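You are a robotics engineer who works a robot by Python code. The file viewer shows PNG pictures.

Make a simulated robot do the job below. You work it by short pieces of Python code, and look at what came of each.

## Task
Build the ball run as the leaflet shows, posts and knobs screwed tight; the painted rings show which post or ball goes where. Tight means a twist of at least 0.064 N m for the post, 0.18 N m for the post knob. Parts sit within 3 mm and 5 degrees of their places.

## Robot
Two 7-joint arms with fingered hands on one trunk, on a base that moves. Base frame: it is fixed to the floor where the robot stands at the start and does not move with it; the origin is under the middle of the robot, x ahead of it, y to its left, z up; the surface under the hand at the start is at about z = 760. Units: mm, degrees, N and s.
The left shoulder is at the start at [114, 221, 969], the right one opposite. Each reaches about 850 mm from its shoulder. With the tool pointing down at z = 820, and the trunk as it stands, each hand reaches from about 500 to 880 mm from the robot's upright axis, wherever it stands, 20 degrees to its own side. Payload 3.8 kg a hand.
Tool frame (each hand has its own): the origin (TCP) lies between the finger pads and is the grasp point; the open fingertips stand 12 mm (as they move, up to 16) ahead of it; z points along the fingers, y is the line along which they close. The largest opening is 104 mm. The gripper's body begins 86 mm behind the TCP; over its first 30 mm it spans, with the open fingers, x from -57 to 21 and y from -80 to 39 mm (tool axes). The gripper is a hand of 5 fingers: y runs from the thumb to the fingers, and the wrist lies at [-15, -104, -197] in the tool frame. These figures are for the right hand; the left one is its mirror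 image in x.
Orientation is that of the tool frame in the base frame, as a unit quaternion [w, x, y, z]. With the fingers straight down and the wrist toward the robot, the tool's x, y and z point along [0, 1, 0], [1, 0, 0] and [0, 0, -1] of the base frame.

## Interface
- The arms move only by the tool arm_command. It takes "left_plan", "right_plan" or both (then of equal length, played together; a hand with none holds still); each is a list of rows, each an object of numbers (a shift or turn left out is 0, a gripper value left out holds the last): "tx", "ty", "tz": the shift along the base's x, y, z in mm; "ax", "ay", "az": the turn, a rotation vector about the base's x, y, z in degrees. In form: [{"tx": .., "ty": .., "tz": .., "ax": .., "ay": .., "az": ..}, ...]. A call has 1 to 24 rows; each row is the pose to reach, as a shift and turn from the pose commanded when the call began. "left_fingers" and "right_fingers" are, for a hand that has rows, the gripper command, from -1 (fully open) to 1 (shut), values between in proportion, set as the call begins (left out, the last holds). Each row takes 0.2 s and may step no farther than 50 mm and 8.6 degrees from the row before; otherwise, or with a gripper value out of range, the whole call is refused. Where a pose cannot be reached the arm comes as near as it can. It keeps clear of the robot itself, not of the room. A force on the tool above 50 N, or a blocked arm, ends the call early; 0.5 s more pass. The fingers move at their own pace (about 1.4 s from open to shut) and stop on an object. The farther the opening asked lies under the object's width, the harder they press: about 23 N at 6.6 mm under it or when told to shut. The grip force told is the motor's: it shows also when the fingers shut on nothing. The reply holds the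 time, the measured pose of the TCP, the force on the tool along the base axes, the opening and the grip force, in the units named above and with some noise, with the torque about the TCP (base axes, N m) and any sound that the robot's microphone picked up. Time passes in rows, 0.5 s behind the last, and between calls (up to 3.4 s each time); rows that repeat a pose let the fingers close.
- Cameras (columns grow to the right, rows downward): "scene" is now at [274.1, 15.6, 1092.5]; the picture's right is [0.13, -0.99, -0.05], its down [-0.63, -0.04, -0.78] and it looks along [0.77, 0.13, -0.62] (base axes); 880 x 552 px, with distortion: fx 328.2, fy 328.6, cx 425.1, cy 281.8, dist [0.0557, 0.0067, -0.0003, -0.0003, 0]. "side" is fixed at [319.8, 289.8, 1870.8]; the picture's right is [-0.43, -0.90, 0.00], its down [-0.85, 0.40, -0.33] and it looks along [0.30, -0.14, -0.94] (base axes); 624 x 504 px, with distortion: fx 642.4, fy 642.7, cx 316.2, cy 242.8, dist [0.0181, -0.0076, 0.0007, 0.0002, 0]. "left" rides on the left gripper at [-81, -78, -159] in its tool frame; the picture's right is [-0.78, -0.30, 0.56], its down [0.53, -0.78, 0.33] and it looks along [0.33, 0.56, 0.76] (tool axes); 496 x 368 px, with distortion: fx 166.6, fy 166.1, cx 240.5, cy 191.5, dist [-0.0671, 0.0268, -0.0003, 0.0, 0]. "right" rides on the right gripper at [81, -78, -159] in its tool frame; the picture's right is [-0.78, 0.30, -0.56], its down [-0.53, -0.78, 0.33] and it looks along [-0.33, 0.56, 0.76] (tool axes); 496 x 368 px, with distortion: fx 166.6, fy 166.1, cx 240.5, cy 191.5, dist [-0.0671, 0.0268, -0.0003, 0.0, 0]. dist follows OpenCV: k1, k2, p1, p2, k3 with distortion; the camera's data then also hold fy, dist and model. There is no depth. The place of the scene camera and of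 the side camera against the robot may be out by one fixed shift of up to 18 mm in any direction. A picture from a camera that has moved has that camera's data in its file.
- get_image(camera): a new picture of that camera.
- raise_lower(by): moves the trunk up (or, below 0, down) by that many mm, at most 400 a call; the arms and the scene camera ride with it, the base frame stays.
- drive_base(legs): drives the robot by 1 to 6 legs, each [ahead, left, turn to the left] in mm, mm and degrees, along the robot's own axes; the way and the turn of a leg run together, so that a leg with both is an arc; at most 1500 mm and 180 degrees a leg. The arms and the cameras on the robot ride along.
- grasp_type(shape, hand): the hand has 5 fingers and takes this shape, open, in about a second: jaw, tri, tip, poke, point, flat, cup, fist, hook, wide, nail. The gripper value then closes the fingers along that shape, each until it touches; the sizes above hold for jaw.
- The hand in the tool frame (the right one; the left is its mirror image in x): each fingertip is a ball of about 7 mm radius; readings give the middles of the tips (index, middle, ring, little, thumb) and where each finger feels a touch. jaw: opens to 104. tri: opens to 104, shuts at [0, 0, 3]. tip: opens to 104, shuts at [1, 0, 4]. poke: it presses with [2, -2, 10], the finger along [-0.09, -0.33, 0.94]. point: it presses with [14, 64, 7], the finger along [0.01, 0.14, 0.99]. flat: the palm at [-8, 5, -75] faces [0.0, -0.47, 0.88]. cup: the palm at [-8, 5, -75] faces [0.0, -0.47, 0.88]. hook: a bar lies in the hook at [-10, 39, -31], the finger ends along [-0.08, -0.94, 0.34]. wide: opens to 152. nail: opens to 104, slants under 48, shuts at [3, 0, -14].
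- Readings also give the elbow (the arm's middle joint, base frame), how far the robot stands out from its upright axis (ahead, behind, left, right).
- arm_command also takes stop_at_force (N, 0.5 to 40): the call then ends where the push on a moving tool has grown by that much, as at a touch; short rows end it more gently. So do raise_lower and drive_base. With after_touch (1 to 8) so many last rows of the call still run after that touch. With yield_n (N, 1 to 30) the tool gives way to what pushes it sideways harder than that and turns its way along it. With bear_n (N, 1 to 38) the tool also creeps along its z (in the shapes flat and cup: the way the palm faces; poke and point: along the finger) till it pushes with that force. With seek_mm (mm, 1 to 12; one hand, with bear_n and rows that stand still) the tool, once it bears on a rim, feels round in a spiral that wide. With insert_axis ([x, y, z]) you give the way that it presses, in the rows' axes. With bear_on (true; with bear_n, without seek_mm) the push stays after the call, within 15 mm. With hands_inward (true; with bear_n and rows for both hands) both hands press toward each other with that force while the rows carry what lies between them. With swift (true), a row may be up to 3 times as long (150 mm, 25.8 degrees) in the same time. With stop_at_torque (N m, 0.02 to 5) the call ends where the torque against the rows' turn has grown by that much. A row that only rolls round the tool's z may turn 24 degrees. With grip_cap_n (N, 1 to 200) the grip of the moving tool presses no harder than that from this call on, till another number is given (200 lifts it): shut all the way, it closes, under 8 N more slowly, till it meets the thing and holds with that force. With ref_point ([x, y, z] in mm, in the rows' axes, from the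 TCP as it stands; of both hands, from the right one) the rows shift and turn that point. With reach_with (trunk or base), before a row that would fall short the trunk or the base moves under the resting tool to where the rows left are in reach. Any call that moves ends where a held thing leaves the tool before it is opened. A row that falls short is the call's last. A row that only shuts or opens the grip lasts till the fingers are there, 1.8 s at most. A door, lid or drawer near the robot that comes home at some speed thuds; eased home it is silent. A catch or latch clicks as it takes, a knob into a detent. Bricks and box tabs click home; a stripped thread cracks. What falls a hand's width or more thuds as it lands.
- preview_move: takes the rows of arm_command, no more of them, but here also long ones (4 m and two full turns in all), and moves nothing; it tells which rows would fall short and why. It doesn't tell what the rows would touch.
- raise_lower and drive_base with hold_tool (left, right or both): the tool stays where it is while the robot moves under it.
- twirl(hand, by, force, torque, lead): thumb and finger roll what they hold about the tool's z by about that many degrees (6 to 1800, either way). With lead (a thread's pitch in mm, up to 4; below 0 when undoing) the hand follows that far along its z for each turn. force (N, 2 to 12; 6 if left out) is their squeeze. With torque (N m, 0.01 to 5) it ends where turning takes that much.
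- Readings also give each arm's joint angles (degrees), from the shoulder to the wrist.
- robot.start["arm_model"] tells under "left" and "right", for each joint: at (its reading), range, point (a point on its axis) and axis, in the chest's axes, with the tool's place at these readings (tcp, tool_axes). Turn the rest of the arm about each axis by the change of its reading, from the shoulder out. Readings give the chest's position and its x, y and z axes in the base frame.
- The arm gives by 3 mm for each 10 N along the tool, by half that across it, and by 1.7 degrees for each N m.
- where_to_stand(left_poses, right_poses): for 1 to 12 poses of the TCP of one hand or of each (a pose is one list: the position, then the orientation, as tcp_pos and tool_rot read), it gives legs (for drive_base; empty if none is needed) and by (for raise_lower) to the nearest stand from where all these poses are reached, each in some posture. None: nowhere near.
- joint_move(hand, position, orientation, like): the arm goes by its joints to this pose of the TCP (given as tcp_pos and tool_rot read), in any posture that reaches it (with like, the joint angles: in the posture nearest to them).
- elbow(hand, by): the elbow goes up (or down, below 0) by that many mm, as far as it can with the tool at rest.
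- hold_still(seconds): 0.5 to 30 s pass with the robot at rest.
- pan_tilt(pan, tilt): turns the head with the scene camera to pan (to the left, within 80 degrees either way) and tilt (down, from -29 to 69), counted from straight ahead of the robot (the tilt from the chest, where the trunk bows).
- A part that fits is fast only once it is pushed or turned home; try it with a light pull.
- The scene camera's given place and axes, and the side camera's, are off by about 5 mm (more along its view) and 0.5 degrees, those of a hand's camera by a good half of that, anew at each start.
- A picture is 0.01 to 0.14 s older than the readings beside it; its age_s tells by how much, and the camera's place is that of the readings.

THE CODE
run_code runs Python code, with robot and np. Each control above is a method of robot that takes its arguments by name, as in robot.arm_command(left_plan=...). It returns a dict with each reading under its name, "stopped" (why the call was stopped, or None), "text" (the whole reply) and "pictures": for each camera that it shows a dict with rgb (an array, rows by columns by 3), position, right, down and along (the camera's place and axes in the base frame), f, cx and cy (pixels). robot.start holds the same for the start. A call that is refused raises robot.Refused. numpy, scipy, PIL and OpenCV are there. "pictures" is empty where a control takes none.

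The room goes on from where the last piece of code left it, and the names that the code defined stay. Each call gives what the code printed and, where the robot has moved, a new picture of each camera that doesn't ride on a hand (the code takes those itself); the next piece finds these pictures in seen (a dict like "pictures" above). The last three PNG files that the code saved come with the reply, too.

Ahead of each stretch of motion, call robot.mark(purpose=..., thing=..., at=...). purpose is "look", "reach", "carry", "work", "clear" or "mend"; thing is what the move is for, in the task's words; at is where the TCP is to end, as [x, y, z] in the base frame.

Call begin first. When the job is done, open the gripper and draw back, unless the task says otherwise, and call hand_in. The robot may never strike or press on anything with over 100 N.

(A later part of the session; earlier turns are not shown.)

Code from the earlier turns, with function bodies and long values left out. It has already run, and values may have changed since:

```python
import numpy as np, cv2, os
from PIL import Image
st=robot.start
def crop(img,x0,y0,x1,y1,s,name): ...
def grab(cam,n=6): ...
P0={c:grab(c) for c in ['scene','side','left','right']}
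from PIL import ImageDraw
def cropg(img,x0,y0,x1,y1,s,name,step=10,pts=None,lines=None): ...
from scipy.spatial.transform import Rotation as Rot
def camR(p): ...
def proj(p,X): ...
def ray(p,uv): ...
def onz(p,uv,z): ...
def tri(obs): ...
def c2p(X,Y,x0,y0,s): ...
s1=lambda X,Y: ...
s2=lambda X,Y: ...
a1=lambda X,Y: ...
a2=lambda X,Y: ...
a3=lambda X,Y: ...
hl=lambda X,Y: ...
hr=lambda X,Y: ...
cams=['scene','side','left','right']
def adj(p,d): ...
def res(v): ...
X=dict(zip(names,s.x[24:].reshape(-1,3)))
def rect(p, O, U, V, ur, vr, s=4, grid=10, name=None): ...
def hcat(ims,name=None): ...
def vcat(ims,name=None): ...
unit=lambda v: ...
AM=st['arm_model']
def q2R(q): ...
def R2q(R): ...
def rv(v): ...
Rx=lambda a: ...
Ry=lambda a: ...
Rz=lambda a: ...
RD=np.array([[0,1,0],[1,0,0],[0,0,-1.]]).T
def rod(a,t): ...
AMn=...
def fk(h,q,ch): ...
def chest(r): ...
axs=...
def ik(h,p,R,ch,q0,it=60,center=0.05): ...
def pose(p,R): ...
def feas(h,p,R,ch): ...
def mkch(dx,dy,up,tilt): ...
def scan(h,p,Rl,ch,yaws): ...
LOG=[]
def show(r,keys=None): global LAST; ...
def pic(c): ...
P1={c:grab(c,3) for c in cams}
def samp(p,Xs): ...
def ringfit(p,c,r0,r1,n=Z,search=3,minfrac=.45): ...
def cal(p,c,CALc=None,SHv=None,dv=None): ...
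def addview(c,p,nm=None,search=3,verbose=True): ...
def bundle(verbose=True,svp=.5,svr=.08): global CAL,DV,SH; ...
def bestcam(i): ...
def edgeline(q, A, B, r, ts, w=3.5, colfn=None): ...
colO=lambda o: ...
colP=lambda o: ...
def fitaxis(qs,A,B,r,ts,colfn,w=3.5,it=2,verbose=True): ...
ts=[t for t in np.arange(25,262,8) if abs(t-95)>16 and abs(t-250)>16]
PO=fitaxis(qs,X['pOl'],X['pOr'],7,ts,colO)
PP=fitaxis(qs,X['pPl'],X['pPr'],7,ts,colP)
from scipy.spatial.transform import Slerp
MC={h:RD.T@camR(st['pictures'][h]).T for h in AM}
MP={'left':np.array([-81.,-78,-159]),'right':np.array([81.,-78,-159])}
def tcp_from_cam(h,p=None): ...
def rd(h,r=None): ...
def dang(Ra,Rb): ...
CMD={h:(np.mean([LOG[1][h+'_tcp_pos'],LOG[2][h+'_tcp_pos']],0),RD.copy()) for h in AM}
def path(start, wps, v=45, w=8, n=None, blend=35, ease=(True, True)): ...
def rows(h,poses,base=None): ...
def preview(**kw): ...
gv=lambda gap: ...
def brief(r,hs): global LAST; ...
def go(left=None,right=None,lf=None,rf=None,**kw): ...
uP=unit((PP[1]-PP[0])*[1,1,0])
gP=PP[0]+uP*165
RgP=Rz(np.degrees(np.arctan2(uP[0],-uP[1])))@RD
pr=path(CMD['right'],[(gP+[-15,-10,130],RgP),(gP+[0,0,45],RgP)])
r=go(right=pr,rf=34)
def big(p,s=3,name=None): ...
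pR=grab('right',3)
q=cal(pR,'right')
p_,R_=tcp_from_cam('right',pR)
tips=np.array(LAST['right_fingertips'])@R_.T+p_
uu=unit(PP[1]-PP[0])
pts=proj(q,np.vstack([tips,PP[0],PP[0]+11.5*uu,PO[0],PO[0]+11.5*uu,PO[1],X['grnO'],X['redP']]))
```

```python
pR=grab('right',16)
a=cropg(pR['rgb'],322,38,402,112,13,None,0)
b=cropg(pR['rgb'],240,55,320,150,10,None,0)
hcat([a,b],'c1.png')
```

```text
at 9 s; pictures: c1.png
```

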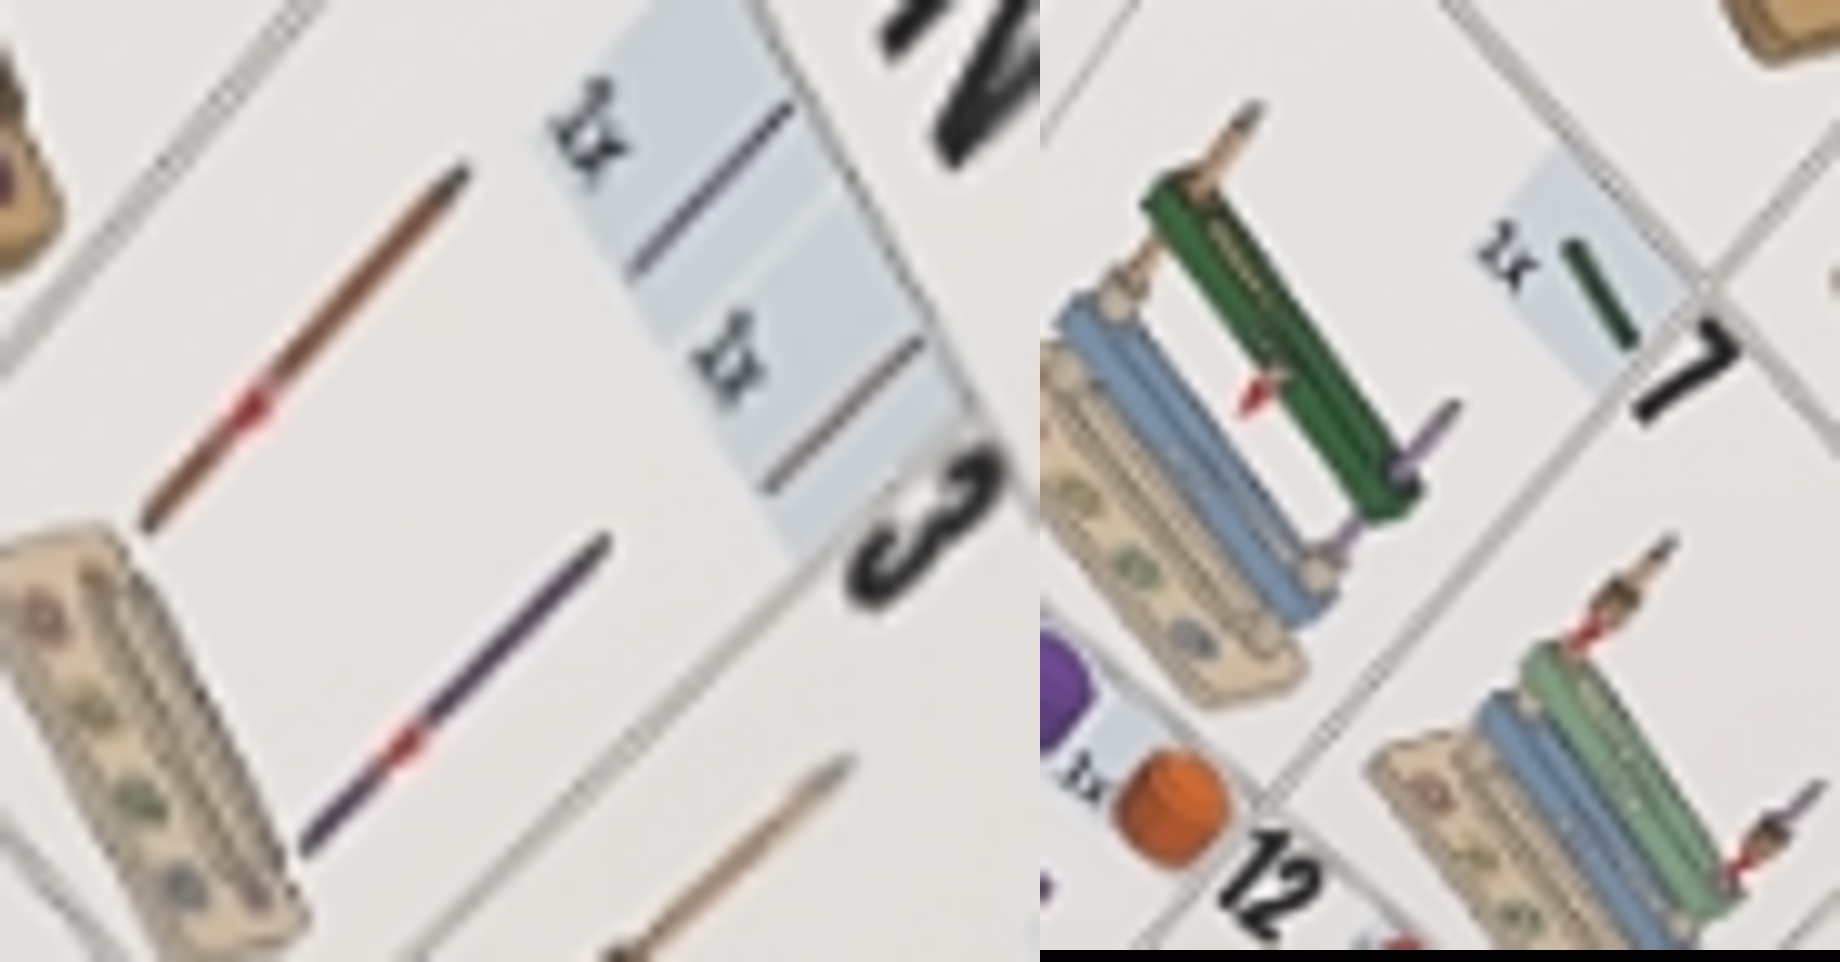

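```python
q=cal(pR,'right'); q.pop('_f',None)
TL=tri([(bestcam(4),(388,104.3)),(bestcam(0),c2p(62,90,350,45,5)),(bestcam(1),c2p(40,178,150,0,5))])
BL=tri([(q,c2p(542,440,0,0,3)),(bestcam(0),c2p(45,915,350,45,5)),(bestcam(1),c2p(315,935,150,0,5))])
TR=tri([(q,c2p(1454,490,0,0,3)),(bestcam(0),c2p(1294,35,350,45,5)),(bestcam(4),(599.5,106.5))])
print(TL,BL,TR)
lu=unit(TR-TL); lv=unit((TL-BL)-lu*((TL-BL)@lu))
rect(q,TL,lu,lv,(0,260),(-200,-20),7,0,'c1.png')
ln=np.cross(lu,lv)
def onpl(q,uv):
    d=ray(q,uv)[0]; return q['position']+d*((TL-q['position'])@ln)/(d@ln)
import matplotlib; matplotlib.use('Agg'); import matplotlib.pyplot as plt
fig,axs=plt.subplots(2,1,figsize=(14,9))
for k,(a,b) in enumerate([((143,530),(468,168)),((302,855),(608,538))]):
    A=onpl(q,c2p(*a,322,38,13));B=onpl(q,c2p(*b,322,38,13)); u=unit(B-A); w=np.cross(ln,u); L=np.linalg.norm(B-A); print(L)
    t_=np.arange(-4,L+6,.1); s_=np.arange(-4,4.01,.2)
    o,ok=samp(q,A+t_[:,None,None]*u+s_[None,:,None]*w); o=(o/255)**1.0; bg=np.median(o[:,[0,-1]].reshape(-1,3),0)
    d=(1-o/bg).sum(1)*.2
    axs[k].plot(t_,d.mean(1),'k'); axs[k].plot(t_,(d[:,2]-d[:,0])*3 if k==0 else (d[:,1]-d[:,2])*6,'r'); axs[k].grid(); axs[k].set_xticks(np.arange(-4,L+6,2))
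plt.savefig('c2.png')
```

```text
[1004.13  235.99 1024.55] [857.11 249.06 765.16] [ 973.05 -181.25 1024.47]
Traceback (most recent call last):
  File "code18", line 12, in <module>
    import matplotlib; matplotlib.use('Agg'); import matplotlib.pyplot as plt
    ^^^^^^^^^^^^^^^^^
ModuleNotFoundError: No module named 'matplotlib'
at 9 s; pictures: c1.png
```

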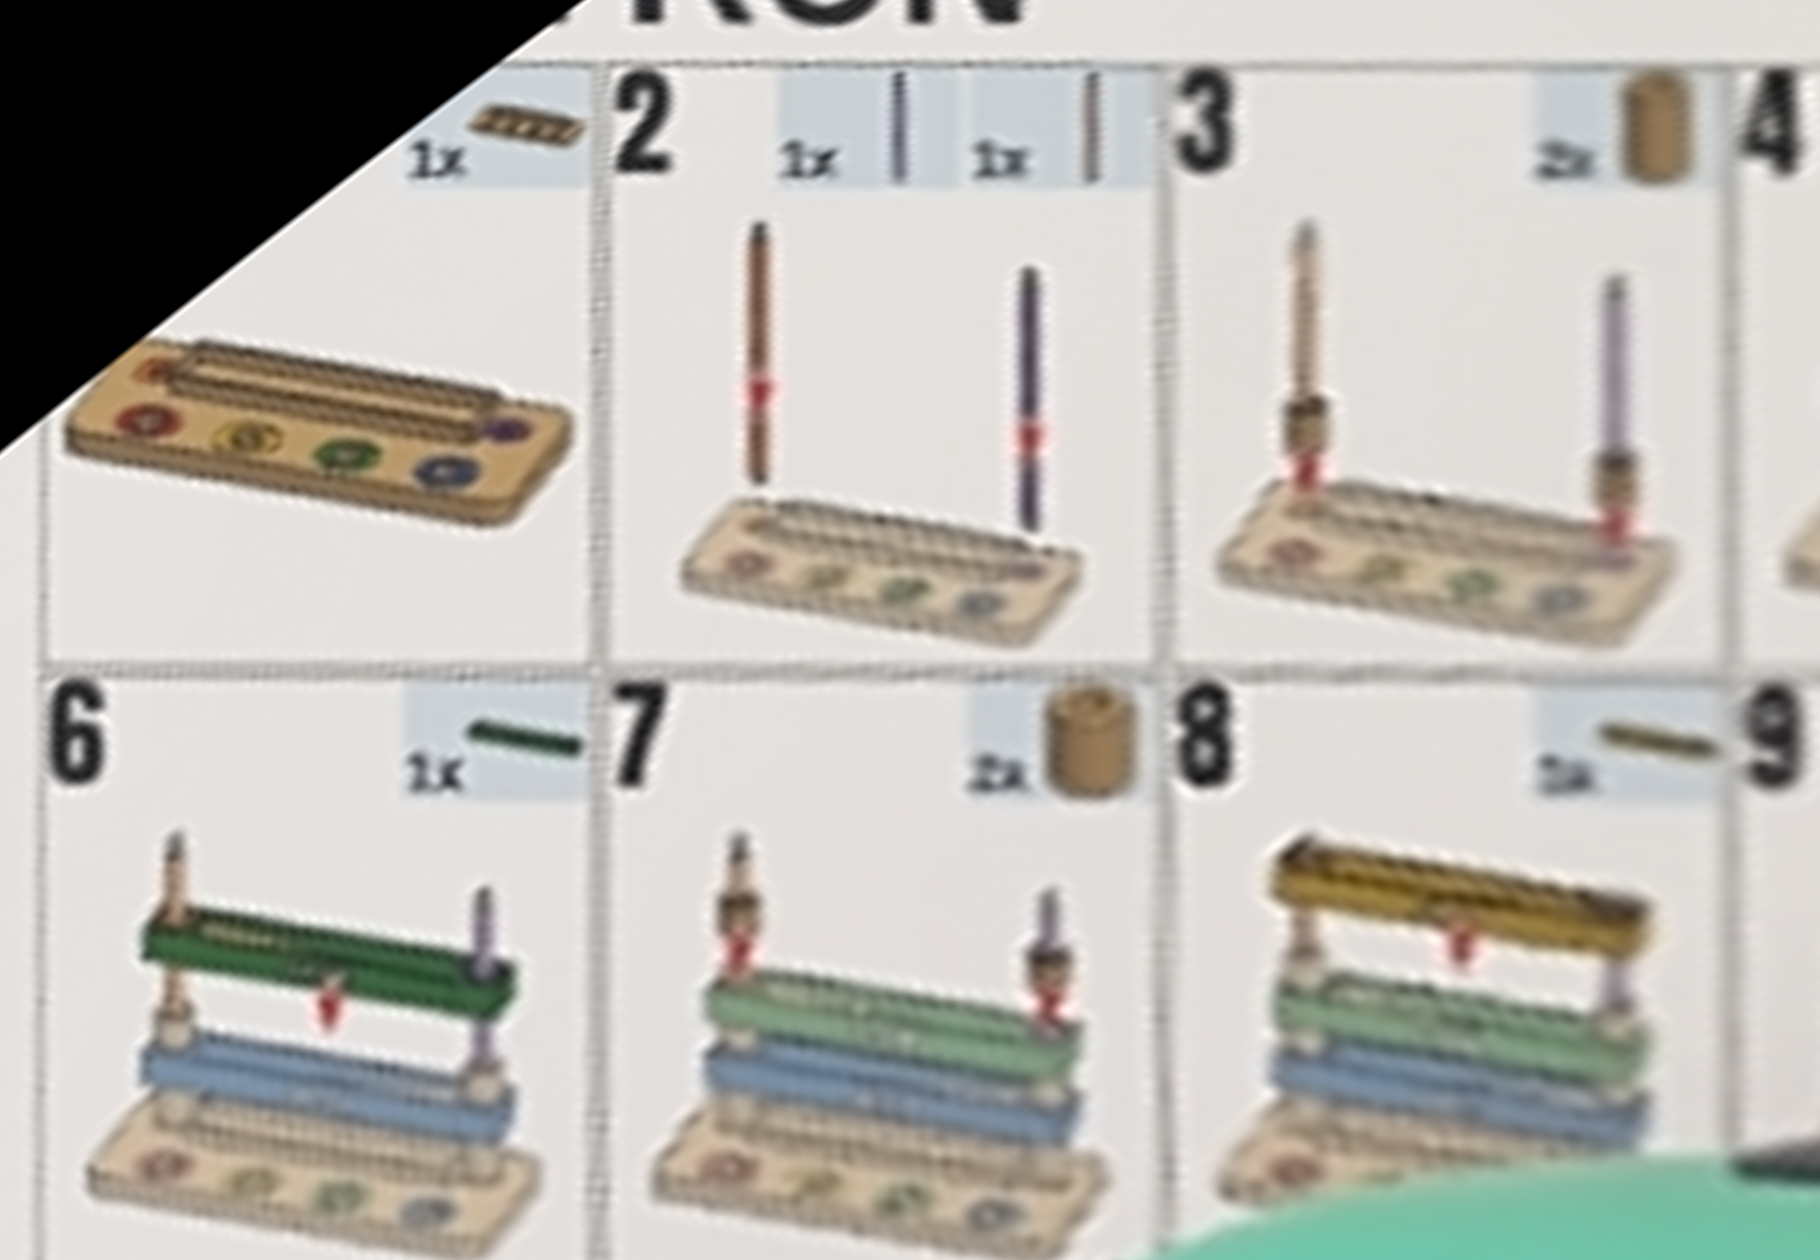

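```python
def plot(curves,W=1400,H=400,name=None,xt=2):
    im=Image.new('RGB',(W,H),'white'); d=ImageDraw.Draw(im)
    x0=min(c[0].min() for c in curves);x1=max(c[0].max() for c in curves);y0=min(c[1].min() for c in curves);y1=max(c[1].max() for c in curves)
    f=lambda x,y:((x-x0)/(x1-x0)*(W-20)+10,H-15-(y-y0)/(y1-y0+1e-9)*(H-30))
    for x in np.arange(np.ceil(x0/xt)*xt,x1,xt): d.line([f(x,y0),f(x,y1)],fill=(220,220,220)); d.text(f(x,y0),'%g'%x,fill='black')
    d.line([f(x0,0),f(x1,0)],fill='gray')
    for c in curves: d.line([f(x,y) for x,y in zip(c[0],c[1])],fill=c[2])
    if name: im.save(name)
    return im
ims=[]
for k,(xc,ya,yb) in enumerate([(759,486,221),(1029,531,266)]):
    A=TL+lu*xc/7+lv*(-20-ya/7)
    t_=np.arange(-4,43,.1); s_=np.arange(-4.5,4.51,.2)
    o,ok=samp(q,A+t_[:,None,None]*lv+s_[None,:,None]*lu); bg=np.median(o[:,[0,-1]].reshape(-1,3),0)
    d=(1-o/bg).sum(1)*.2
    ims.append(plot([(t_,d.mean(1),'black'),(t_,(d[:,2]-d[:,0])*2.2 if k==0 else (d[:,1]-d[:,2])*4,'red')]))
vcat(ims,'c2.png')
```

```text
at 9 s; pictures: c2.png
```

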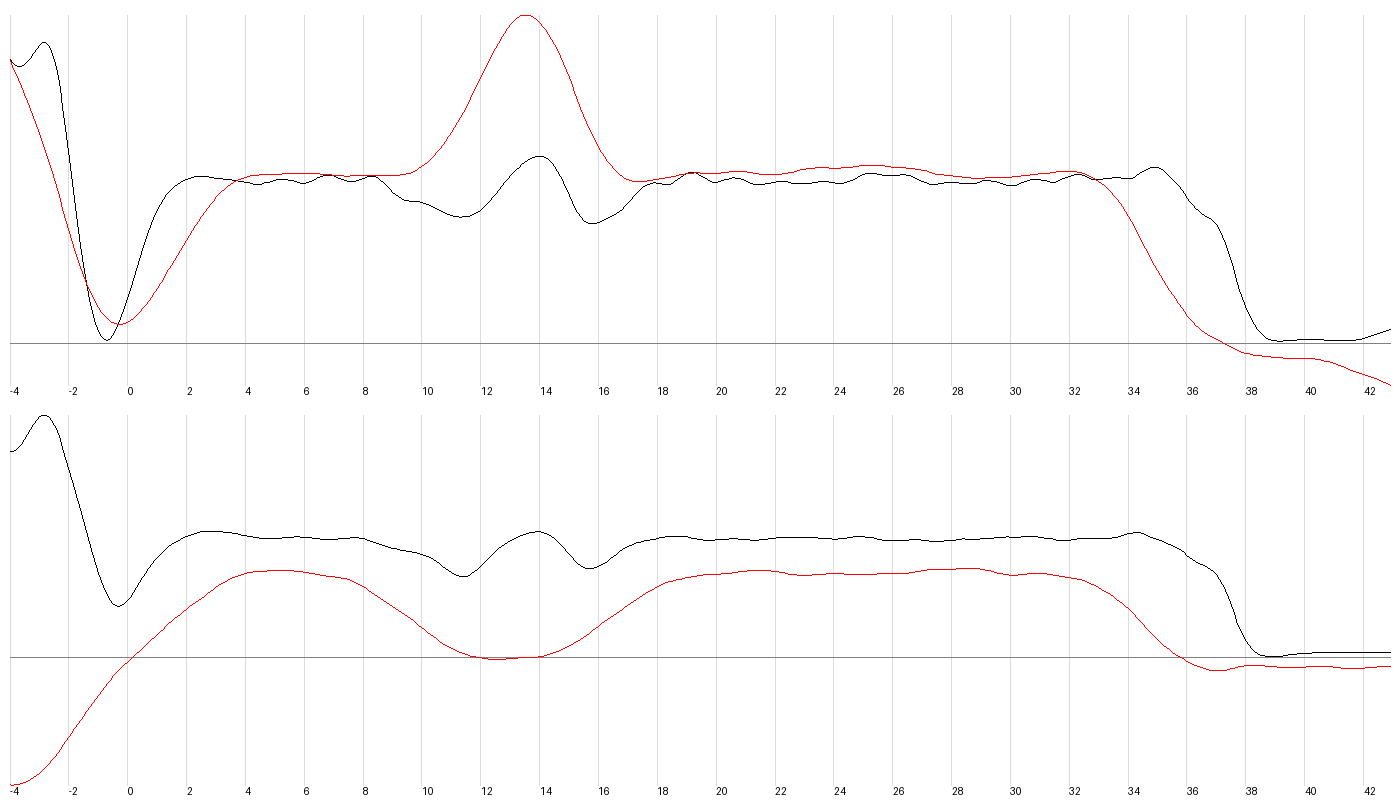

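```python
def prof(q,x0,y0,x1,y1,along='v',step=.1):
    # box in the rectified leaflet picture (7 px/mm); mean profile
    us=np.arange(x0/7,x1/7,step); vs=-20-np.arange(y0/7,y1/7,step)
    o,ok=samp(q,TL+us[None,:,None]*lu+vs[:,None,None]*lv)
    return (-(vs+20),o.mean(1)) if along=='v' else (us,o.mean(0))
def edgepos(t,g):
    a=g[:8].mean();b=g[-8:].mean(); return t[0]+np.sum((g-b)/(a-b))*(t[1]-t[0])-.05
lum=lambda o:o@[.299,.587,.114]
for nm_,bx,al in [('box2 bottom',(850,160,880,212),'v'),('box2b bottom',(1040,160,1070,212),'v'),('box1 bottom',(490,165,570,212),'v'),('box6 bottom',(490,775,570,825),'v'),('box2 left',(752,90,802,130),'u'),('box6 left',(380,700,430,740),'u')]:
    t_,o=prof(q,*bx,al); print(nm_,'luma',round(edgepos(t_,lum(o)),2),'chroma',round(edgepos(t_,o[:,2]-o[:,0]),2))
for nm_,bx in [('orange',(725,270,793,350)),('purple',(995,310,1063,400))]:
    t_,o=prof(q,*bx,'u'); bg=(o[:5].mean(0)+o[-5:].mean(0))/2; d=bg-o; L_=lum(d); c_=d[:,2]-d[:,0] if nm_=='orange' else d[:,1]-d[:,2]
    print(nm_,(t_*L_).sum()/L_.sum(),(t_*c_).sum()/c_.sum(),'width eq',L_.sum()*.1/lum(bg))
ims=[]
for bx in [(730,195,790,515),(999,240,1059,560),(146,800,206,905),(455,860,515,965),(1276,195,1336,380)]:
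    t_,o=prof(q,*bx); d=(np.array(bg)-o); ims.append(plot([(t_,lum(d),'black'),(t_,(d[:,2]-d[:,0])*1.2,'red'),(t_,(d[:,1]-d[:,2])*2,'blue')],H=260,xt=1))
vcat(ims,'c2.png')
```

```text
box2 bottom luma 26.97 chroma 26.97
box2b bottom luma 26.94 chroma 26.92
box1 bottom luma 26.87 chroma 26.92
box6 bottom luma 114.46 chroma 114.43
box2 left luma 110.99 chroma 111.04
box6 left luma 57.53 chroma 57.63
orange 108.29305929684365 108.37230723155199 width eq 1.5112209595638493
purple 146.98736978996055 147.1354890386506 width eq 1.6734556635910112
at 9 s; pictures: c2.png
```

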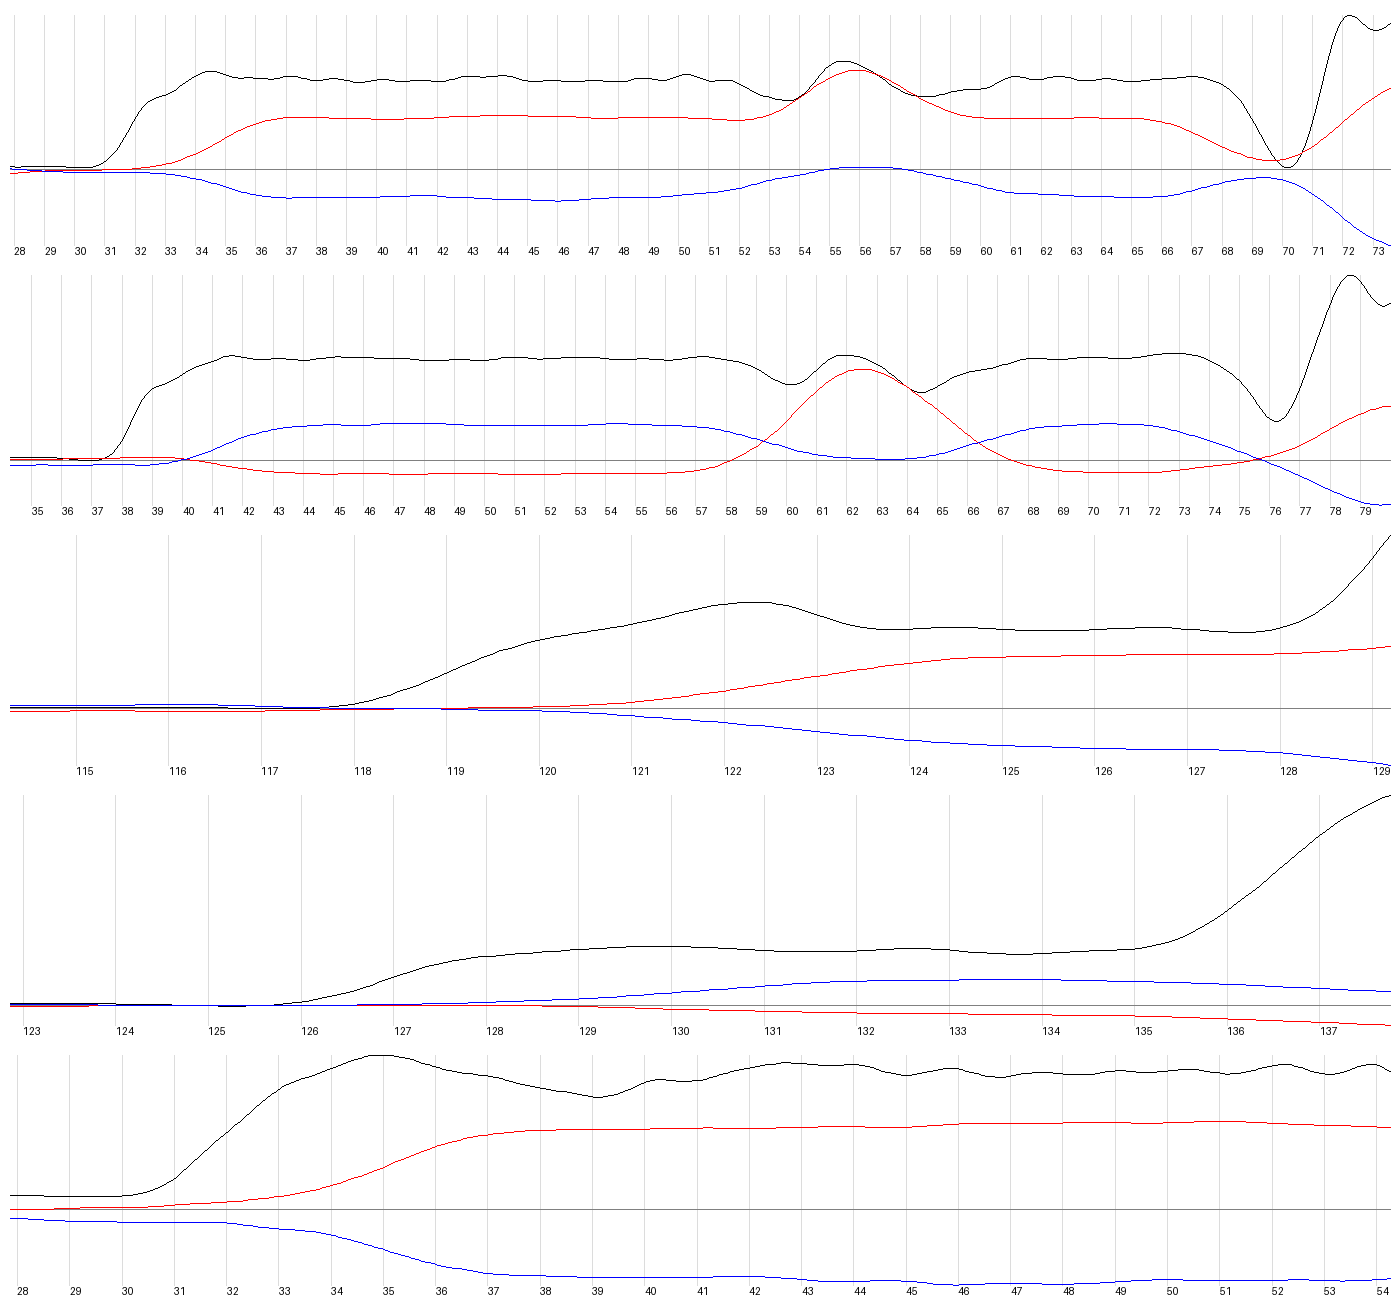

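```python
CH=chest(LAST)
def track(h,poses,q0=None,ch=None,verbose=True):
    q=np.array(q0 if q0 is not None else LAST[h+'_joint angles']); out=[]
    for p,R in poses:
        q,e,a,pts=ik(h,p,R,ch or CH,q,it=12,center=.02); rg=AMn[h]['rg']
        out.append((q,e,a,pts))
        if verbose: print(p.round(0),q.round(0),'err %.1f %.1f'%(e,a),'elb',pts[3].round(0),'wr',pts[5].round(0))
    return out
RU=np.array([[0,0,-1.],[0,1,0],[1,0,0]]).T   # tool x down, z ahead
for nm_,p in (('P',[526.7,308.3,930]),('O',[510,31,930])):
    print(nm_,scan('right',p,RU,CH,range(-45,91,15)))
gP=PP[0]+uP*140+[2,0,0]; gP[2]=789
for al in (0,20,40):
    RuP=Rz(al)@RU
    pth=path((gP,RgP),[(gP+[0,0,70],RgP),(np.array([640,210,960.]),Slerp([0,1],Rot.from_matrix([RgP,RuP]))(.5).as_matrix()),(np.array([526.7,308.3,975]),RuP),(np.array([526.7,308.3,930]),RuP)])
    preview(right=pth)
    o=track('right',pth,verbose=al==20); print(o[-1][0])
```

```text
P -45:5 -30:12 -15:13 0:23 15:26 30:28 45:36 60:47 75:46 90:34
O -45:9 -30:2 -15:-- 0:1 15:7 30:12 45:28 60:41 75:26 90:9
PREVIEW ['every row is in reach']
[ 103.6     3.84 -122.62  115.19  -18.24  -78.32   30.94]
PREVIEW ['every row is in reach']
[760. 176. 813.] [ 86.   1. -84.  46.  45. -63.  59.] err 0.0 0.0 elb [ 406.  -43. 1047.] wr [ 655.  169. 1011.]
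[759. 176. 854.] [ 90.   2. -83.  51.  46. -67.  58.] err 0.0 0.0 elb [ 410.  -53. 1064.] wr [ 652.  170. 1051.]
[746. 180. 870.] [ 91.   7. -85.  61.  42. -69.  60.] err 0.0 0.0 elb [ 411.  -74. 1068.] wr [ 626.  175. 1059.]
[732. 184. 882.] [ 92.  10. -87.  71.  38. -70.  61.] err 0.0 0.0 elb [ 411.  -92. 1071.] wr [ 597.  180. 1060.]
[718. 188. 894.] [ 93.  13. -89.  79.  33. -70.  62.] err 0.0 0.0 elb [ 410. -106. 1076.] wr [ 569.  182. 1060.]
[704. 192. 906.] [ 94.  15. -92.  86.  29. -71.  61.] err 0.0 0.0 elb [ 409. -118. 1081.] wr [ 542.  182. 1060.]
[690. 196. 918.] [ 95.  17. -94.  92.  24. -71.  60.] err 0.0 0.0 elb [ 407. -128. 1086.] wr [ 517.  181. 1058.]
[676. 200. 929.] [ 96.  19. -96.  98.  20. -71.  59.] err 0.0 0.0 elb [ 406. -138. 1091.] wr [ 493.  178. 1056.]
[663. 204. 941.] [ 98.  21. -97. 104.  15. -71.  57.] err 0.0 0.0 elb [ 404. -147. 1097.] wr [ 472.  173. 1054.]
[649. 208. 953.] [ 99.  23. -99. 108.  11. -70.  55.] err 0.0 0.0 elb [ 402. -155. 1102.] wr [ 452.  166. 1052.]
[635. 215. 961.] [ 100.   24. -101.  112.    6.  -69.   53.] err 0.0 0.0 elb [ 400. -160. 1105.] wr [ 435.  162. 1046.]
[622. 226. 962.] [ 100.   24. -104.  115.    0.  -68.   50.] err 0.0 0.0 elb [ 400. -161. 1106.] wr [ 420.  160. 1035.]
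[608. 237. 964.] [ 100.   24. -106.  117.   -5.  -66.   48.] err 0.0 0.0 elb [ 400. -161. 1106.] wr [ 408.  158. 1024.]
[595. 249. 966.] [ 101.   23. -108.  118.  -10.  -64.   46.] err 0.0 0.0 elb [ 400. -161. 1107.] wr [ 398.  155. 1015.]
[582. 260. 968.] [ 101.   23. -110.  119.  -15.  -62.   43.] err 0.0 0.0 elb [ 400. -161. 1108.] wr [ 390.  152. 1007.]
[569. 272. 969.] [ 102.   23. -112.  120.  -20.  -59.   40.] err 0.0 0.0 elb [ 400. -161. 1110.] wr [ 384.  149. 1000.]
[556. 283. 971.] [ 103.   23. -114.  121.  -24.  -56.   38.] err 0.0 0.0 elb [ 400. -160. 1113.] wr [380. 147. 995.]
[542. 295. 973.] [ 104.   23. -115.  121.  -28.  -52.   35.] err 0.0 0.0 elb [ 401. -159. 1117.] wr [378. 144. 992.]
[530. 306. 973.] [ 104.   23. -117.  121.  -32.  -49.   32.] err 0.0 0.0 elb [ 401. -158. 1120.] wr [377. 143. 988.]
[527. 308. 948.] [ 101.   22. -118.  119.  -37.  -48.   33.] err 0.0 0.0 elb [ 402. -155. 1101.] wr [377. 143. 963.]
[527. 308. 930.] [  97.   22. -118.  118.  -40.  -48.   33.] err 0.0 0.0 elb [ 401. -154. 1085.] wr [377. 143. 945.]
[  97.41   21.8  -118.16  117.57  -40.1   -48.06   32.91]
PREVIEW ['every row is in reach']
[ 77.79  34.34 -95.73 110.84 -98.61  -9.94  74.69]
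at 9 s; pictures: scene, side
```

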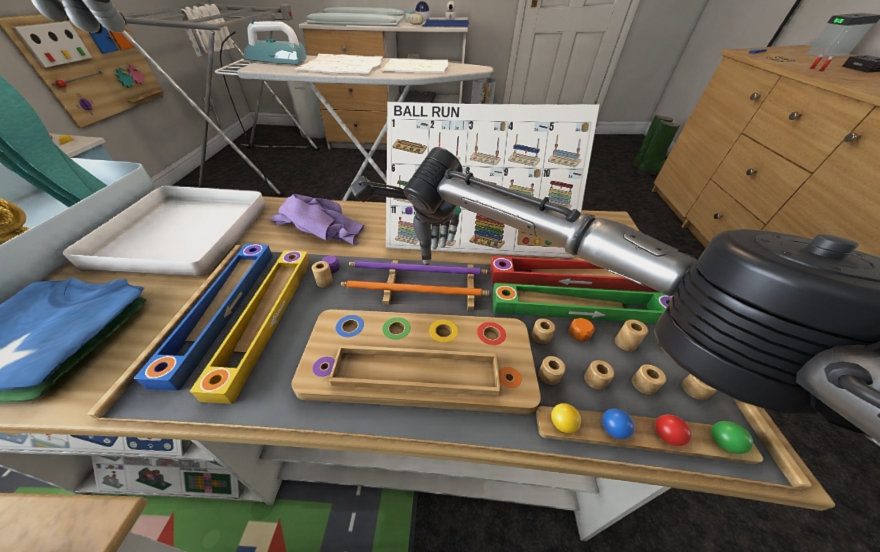

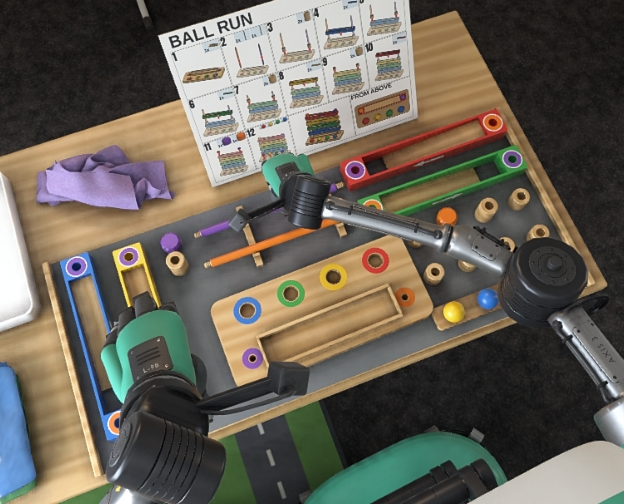

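```python
gP=PP[0]+uP*140+[1.2,0,0]; gP[2]=790.5
robot.mark(purpose='reach',thing='purple post',at=gP.tolist())
r=go(right=path(CMD['right'],[(gP+[0,0,18],RgP),(gP,RgP)],v=18,blend=10))
print(r['right_force'],tcp_from_cam('right')[0])
if abs(r['right_force'][2])<3 and not r['stopped']:
    r=go(right=[CMD['right']],rf=0); print(r['text'])
pR2=grab('right',6); big(pR2,3,'c1.png'); print(tcp_from_cam('right',pR2)[0])
```

```text
t 10.4 stopped None ["right joints allow a turn about the tool's z of: [20.0, -50.0]"]
  right [759.4 177.7 792.1] err [0.13 2.03 1.6 ] [-0.08  0.08 -0.05] F [-0.7, -0.3, 0.4] M [-0.05, 0.0, 0.0] gap 35.7 grip 0.0 q [84, -1, -84, 43, 43, -61, 59] {"right joints allow a turn about the tool's z of": [20.0, -50.0]}
[-0.7, -0.3, 0.4] [760.84 176.97 790.38]
t 12.7 stopped None ["right joints allow a turn about the tool's z of: [20.0, -50.0]"]
  right [759.2 177.9 792.2] err [-0.07  2.23  1.7 ] [0.   0.   0.11] F [0.6, -0.2, -0.1] M [-0.03, 0.0, 0.16] gap 10.0 grip 22.7 q [84, -1, -84, 43, 43, -61, 59] {'right_mean force': [0.76, -0.33, 0.21], 'right_touch': [[4.8, 9.1, 4.3], [-11.0, 9.5, 5.1], [-26.7, 7.5, 2.2], None, [-0.2, -3.5, 4.2]], "right joints allow a turn about the tool's z of": [20.0, -50.0]}
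clock: 12.7
left_tcp_pos: [481.8, 368.2, 1198.0]
left_tool_rot: [-0.001, 0.707, 0.707, 0.002]
left_force: [-1.0, -0.1, -0.2]
left_mean force: [-0.04, 0.08, 0.08]
left_moment: [0.01, 0.04, -0.06]
left_finger_gap: 103.7
left_grip_force: 0.1
left_shape: jaw
left_fingertips: [[-6.2, 57.6, 2.7], [11.0, 58.5, 4.3], [27.6, 59.3, 0.1], [42.7, 57.0, -18.2], [0.0, -59.2, 2.1]]
left_joint angles: [109.1, 56.5, -45.6, 116.1, 84.7, -114.5, 52.7]
left_elbow: [297.6, 613.0, 1160.4]
right_tcp_pos: [759.2, 177.9, 792.2]
right_tool_rot: [0.0, 0.734, 0.679, 0.0]
right_force: [0.6, -0.2, -0.1]
right_mean force: [0.76, -0.33, 0.21]
right_moment: [-0.03, 0.0, 0.16]
right_finger_gap: 10.0
right_grip_force: 22.7
right_shape: jaw
right_fingertips: [[4.9, 12.8, 2.3], [-11.4, 13.8, 3.4], [-26.4, 12.1, 0.9], [-42.7, 10.7, -11.4], [0.3, -7.8, 2.4]]
right_touch: [[4.8, 9.1, 4.3], [-11.0, 9.5, 5.1], [-26.7, 7.5, 2.2], -, [-0.2, -3.5, 4.2]]
right_joint angles: [84.4, -0.9, -84.2, 43.2, 43.2, -60.6, 58.9]
right_elbow: [404.0, -27.5, 1036.3]
right joints allow a turn about the tool's z of: [20.0, -50.0]
trunk travel left (down, up): [-195.0, 261.0]
robot x, y, heading: [62.9, 161.1, -0.1]
stands out: [749.0, 379.0, 522.0, 320.0]
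chest position: [81.7, 150.4, 1121.6]
chest axes: [[0.9845, 0.0023, -0.1752], [-0.0008, 1.0, 0.0082], [0.1752, -0.0079, 0.9845]]
head pan, tilt: [0.0, 34.0]
[760.64 177.23 790.53]
at 13 s; pictures: scene, side, c1.png
```

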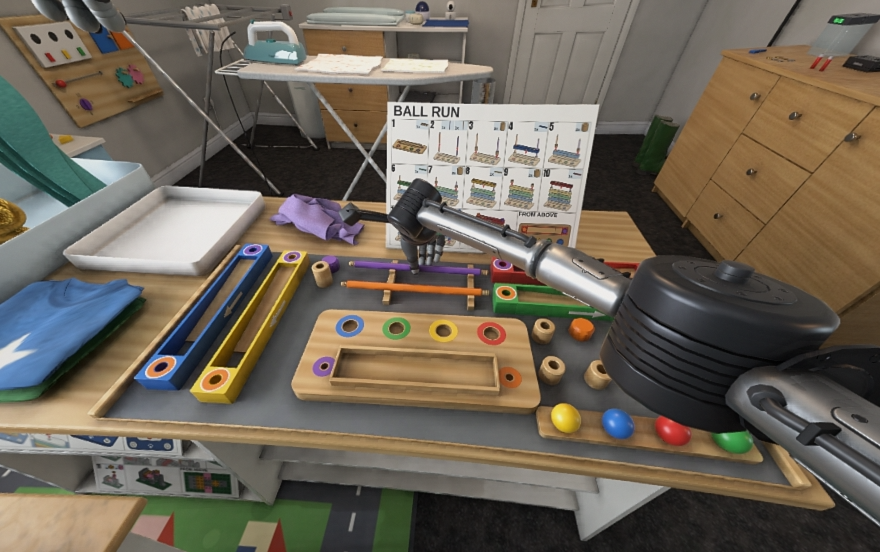

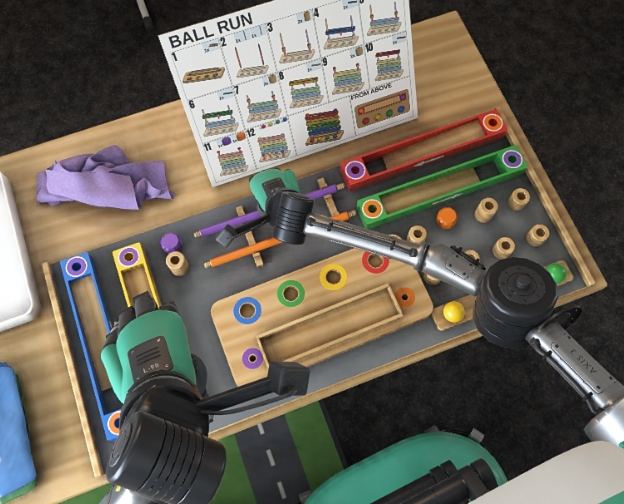

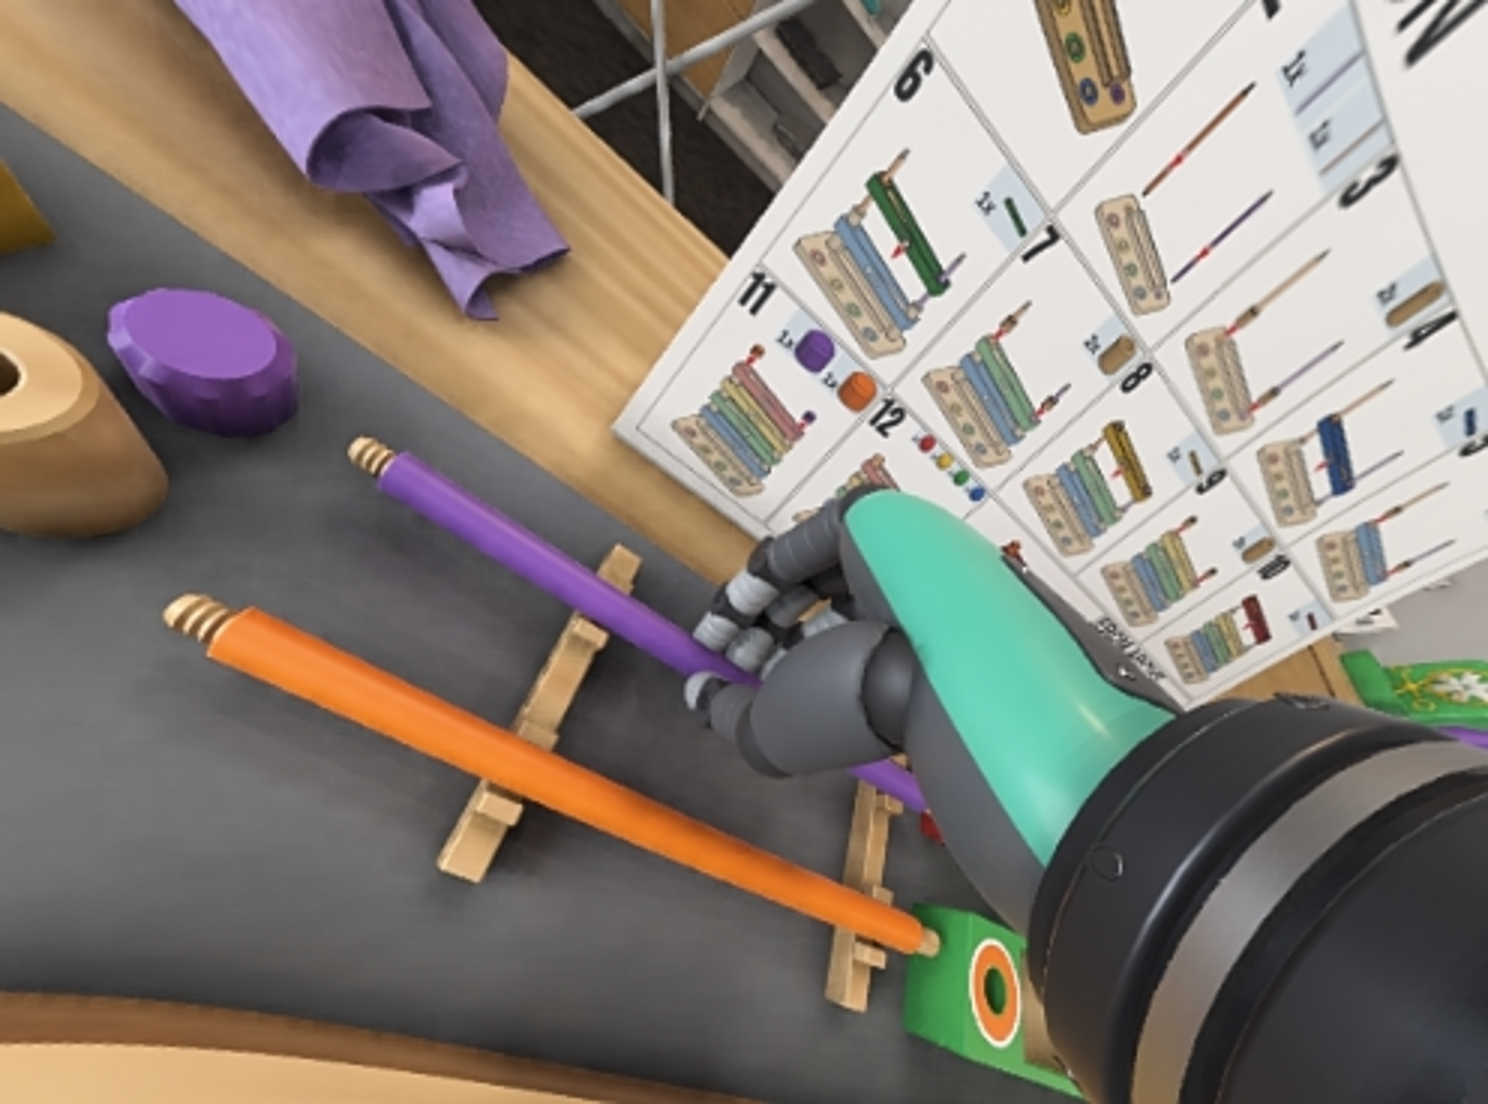

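```python
robot.mark(purpose='mend',thing='purple post',at=(gP+[1,0,-4.5]).tolist())
g2=gP+[1.0,0,-4.5]
r=go(right=[(gP,RgP),(gP+[.5,0,-1],RgP),(g2,RgP)],rf=21)
r=go(right=[CMD['right']],rf=8); print(r['right_fingertips'])
```

```text
t 14.4 stopped None ["right joints allow a turn about the tool's z of: [20.0, -50.0]"]
  right [760.9 177.2 786.2] err [0.63 1.53 0.2 ] [-0.08  0.08 -0.05] F [0.6, -0.3, -0.4] M [-0.04, 0.0, 0.0] gap 21.9 grip 0.2 q [84, -2, -84, 42, 43, -60, 59] {"right joints allow a turn about the tool's z of": [20.0, -50.0]}
t 15.7 stopped None ["right joints allow a turn about the tool's z of: [20.0, -50.0]"]
  right [761.1 177.4 786.4] err [0.83 1.73 0.4 ] [0.   0.   0.11] F [0.9, -0.9, 0.0] M [0.0, -0.01, 0.09] gap 12.4 grip 19.4 q [84, -2, -84, 42, 43, -60, 59] {'right_mean force': [0.71, -0.15, 0.01], 'right_touch': [[6.0, 7.0, 2.2], [-10.5, 6.9, 0.8], [-28.3, 7.5, 0.0], None, [0.8, -5.3, -0.1]], "right joints allow a turn about the tool's z of": [20.0, -50.0]}
[[7.2, 11.5, 2.9], [-11.1, 11.7, 3.2], [-28.6, 13.4, -0.4], [-42.9, 10.1, -11.8], [1.4, -9.4, 0.9]]
at 16 s; pictures: scene, side
```

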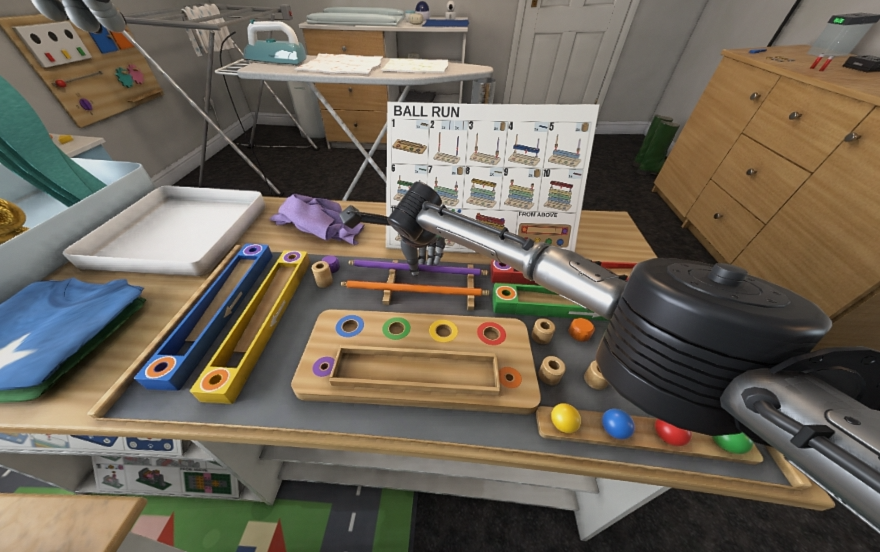

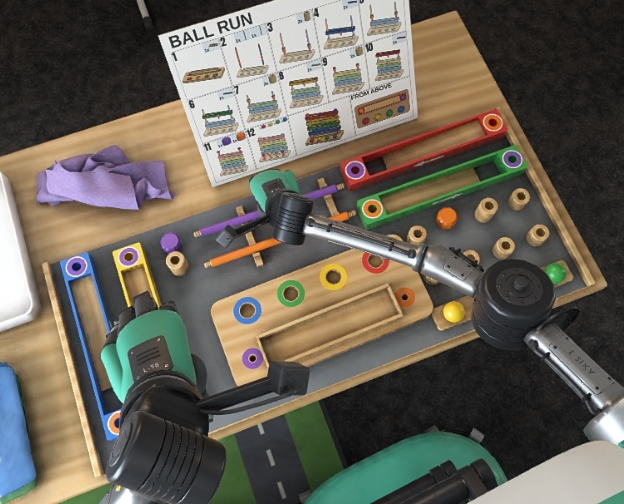

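```python
RuP=Rz(15)@RU; hP=X['bPur']+[0,0,-2.3]
mid=lambda Ra,Rb,t=.5:Slerp([0,1],Rot.from_matrix([Ra,Rb]))(t).as_matrix()
pth=path(CMD['right'],[(CMD['right'][0]+[0,0,25],RgP,3),(CMD['right'][0]+[-5,0,70],RgP),(np.array([650,225,950.]),mid(RgP,RuP,.55)),(hP+[0,0,170],RuP)],blend=25)
for p,R in pth: print(p.round(0),(p+R@[138,0,0]).round(0),(p+R@[-147,0,0]).round(0),(p+R@MP['right']).round(0))
robot.mark(purpose='carry',thing='purple post',at=(hP+[0,0,135]).tolist())
r=go(right=pth); print(r['right_fingertips'])
V={c:grab(c,4) for c in cams}
hcat([big(V['left'],2),big(V['right'],2)],'c1.png')
```

```text
[760. 176. 794.] [771. 313. 794.] [749.  29. 794.] [689. 263. 953.]
[760. 176. 809.] [771. 313. 809.] [748.  29. 809.] [689. 263. 968.]
[756. 176. 847.] [767. 313. 846.] [745.  29. 847.] [ 685.  263. 1005.]
[746. 180. 864.] [748. 318. 857.] [744.  33. 871.] [ 659.  270. 1013.]
[735. 185. 874.] [726. 322. 858.] [745.  40. 892.] [ 629.  276. 1009.]
[724. 190. 884.] [705. 324. 857.] [744.  48. 913.] [ 599.  280. 1004.]
[713. 196. 894.] [685. 326. 857.] [742.  57. 934.] [571. 282. 997.]
[701. 201. 904.] [666. 325. 856.] [739.  69. 956.] [546. 280. 990.]
[690. 206. 914.] [649. 324. 855.] [734.  81. 978.] [522. 277. 982.]
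[679. 212. 924.] [633. 321. 854.] [ 727.   95. 1000.] [500. 271. 974.]
[667. 217. 934.] [619. 317. 853.] [ 719.  110. 1021.] [481. 264. 965.]
[656. 222. 944.] [607. 312. 852.] [ 709.  126. 1042.] [465. 254. 957.]
[643. 230. 951.] [594. 309. 849.] [ 695.  145. 1059.] [449. 246. 946.]
[627. 241. 952.] [580. 309. 841.] [ 676.  168. 1070.] [433. 239. 932.]
[611. 252. 953.] [568. 308. 835.] [ 656.  191. 1079.] [420. 232. 918.]
[594. 263. 954.] [557. 308. 829.] [ 634.  215. 1087.] [410. 224. 906.]
[578. 273. 956.] [548. 307. 825.] [ 611.  238. 1094.] [402. 215. 896.]
[562. 284. 957.] [540. 307. 822.] [ 586.  260. 1100.] [397. 207. 888.]
[546. 295. 958.] [533. 307. 821.] [ 560.  283. 1104.] [394. 200. 882.]
[533. 304. 959.] [529. 308. 821.] [ 538.  300. 1106.] [393. 194. 879.]
[527. 308. 960.] [527. 308. 822.] [ 527.  308. 1107.] [393. 192. 879.]
t 20.4 stopped None ["right joints allow a turn about the tool's z of: [190.0, -60.0]"]
  right [528.  310.8 959.7] err [1.32 2.52 0.09] [ 0.04 -0.32 -0.05] F [-0.1, -0.2, -0.2] M [-0.02, 0.02, -0.02] gap 10.9 grip 9.7 q [111, 14, -124, 120, -28, -60, 38] {'right_touch': [[6.2, 5.8, 1.4], [-11.4, 5.9, 2.8], [-27.0, 5.7, 0.2], None, [0.2, -7.2, 1.0]], "right joints allow a turn about the tool's z of": [190.0, -60.0]}
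[[6.2, 10.3, 4.0], [-10.9, 10.9, 2.7], [-27.1, 11.7, 0.3], [-42.8, 7.9, -12.4], [-0.5, -12.0, 2.1]]
at 20 s; pictures: scene, side, c1.png
```

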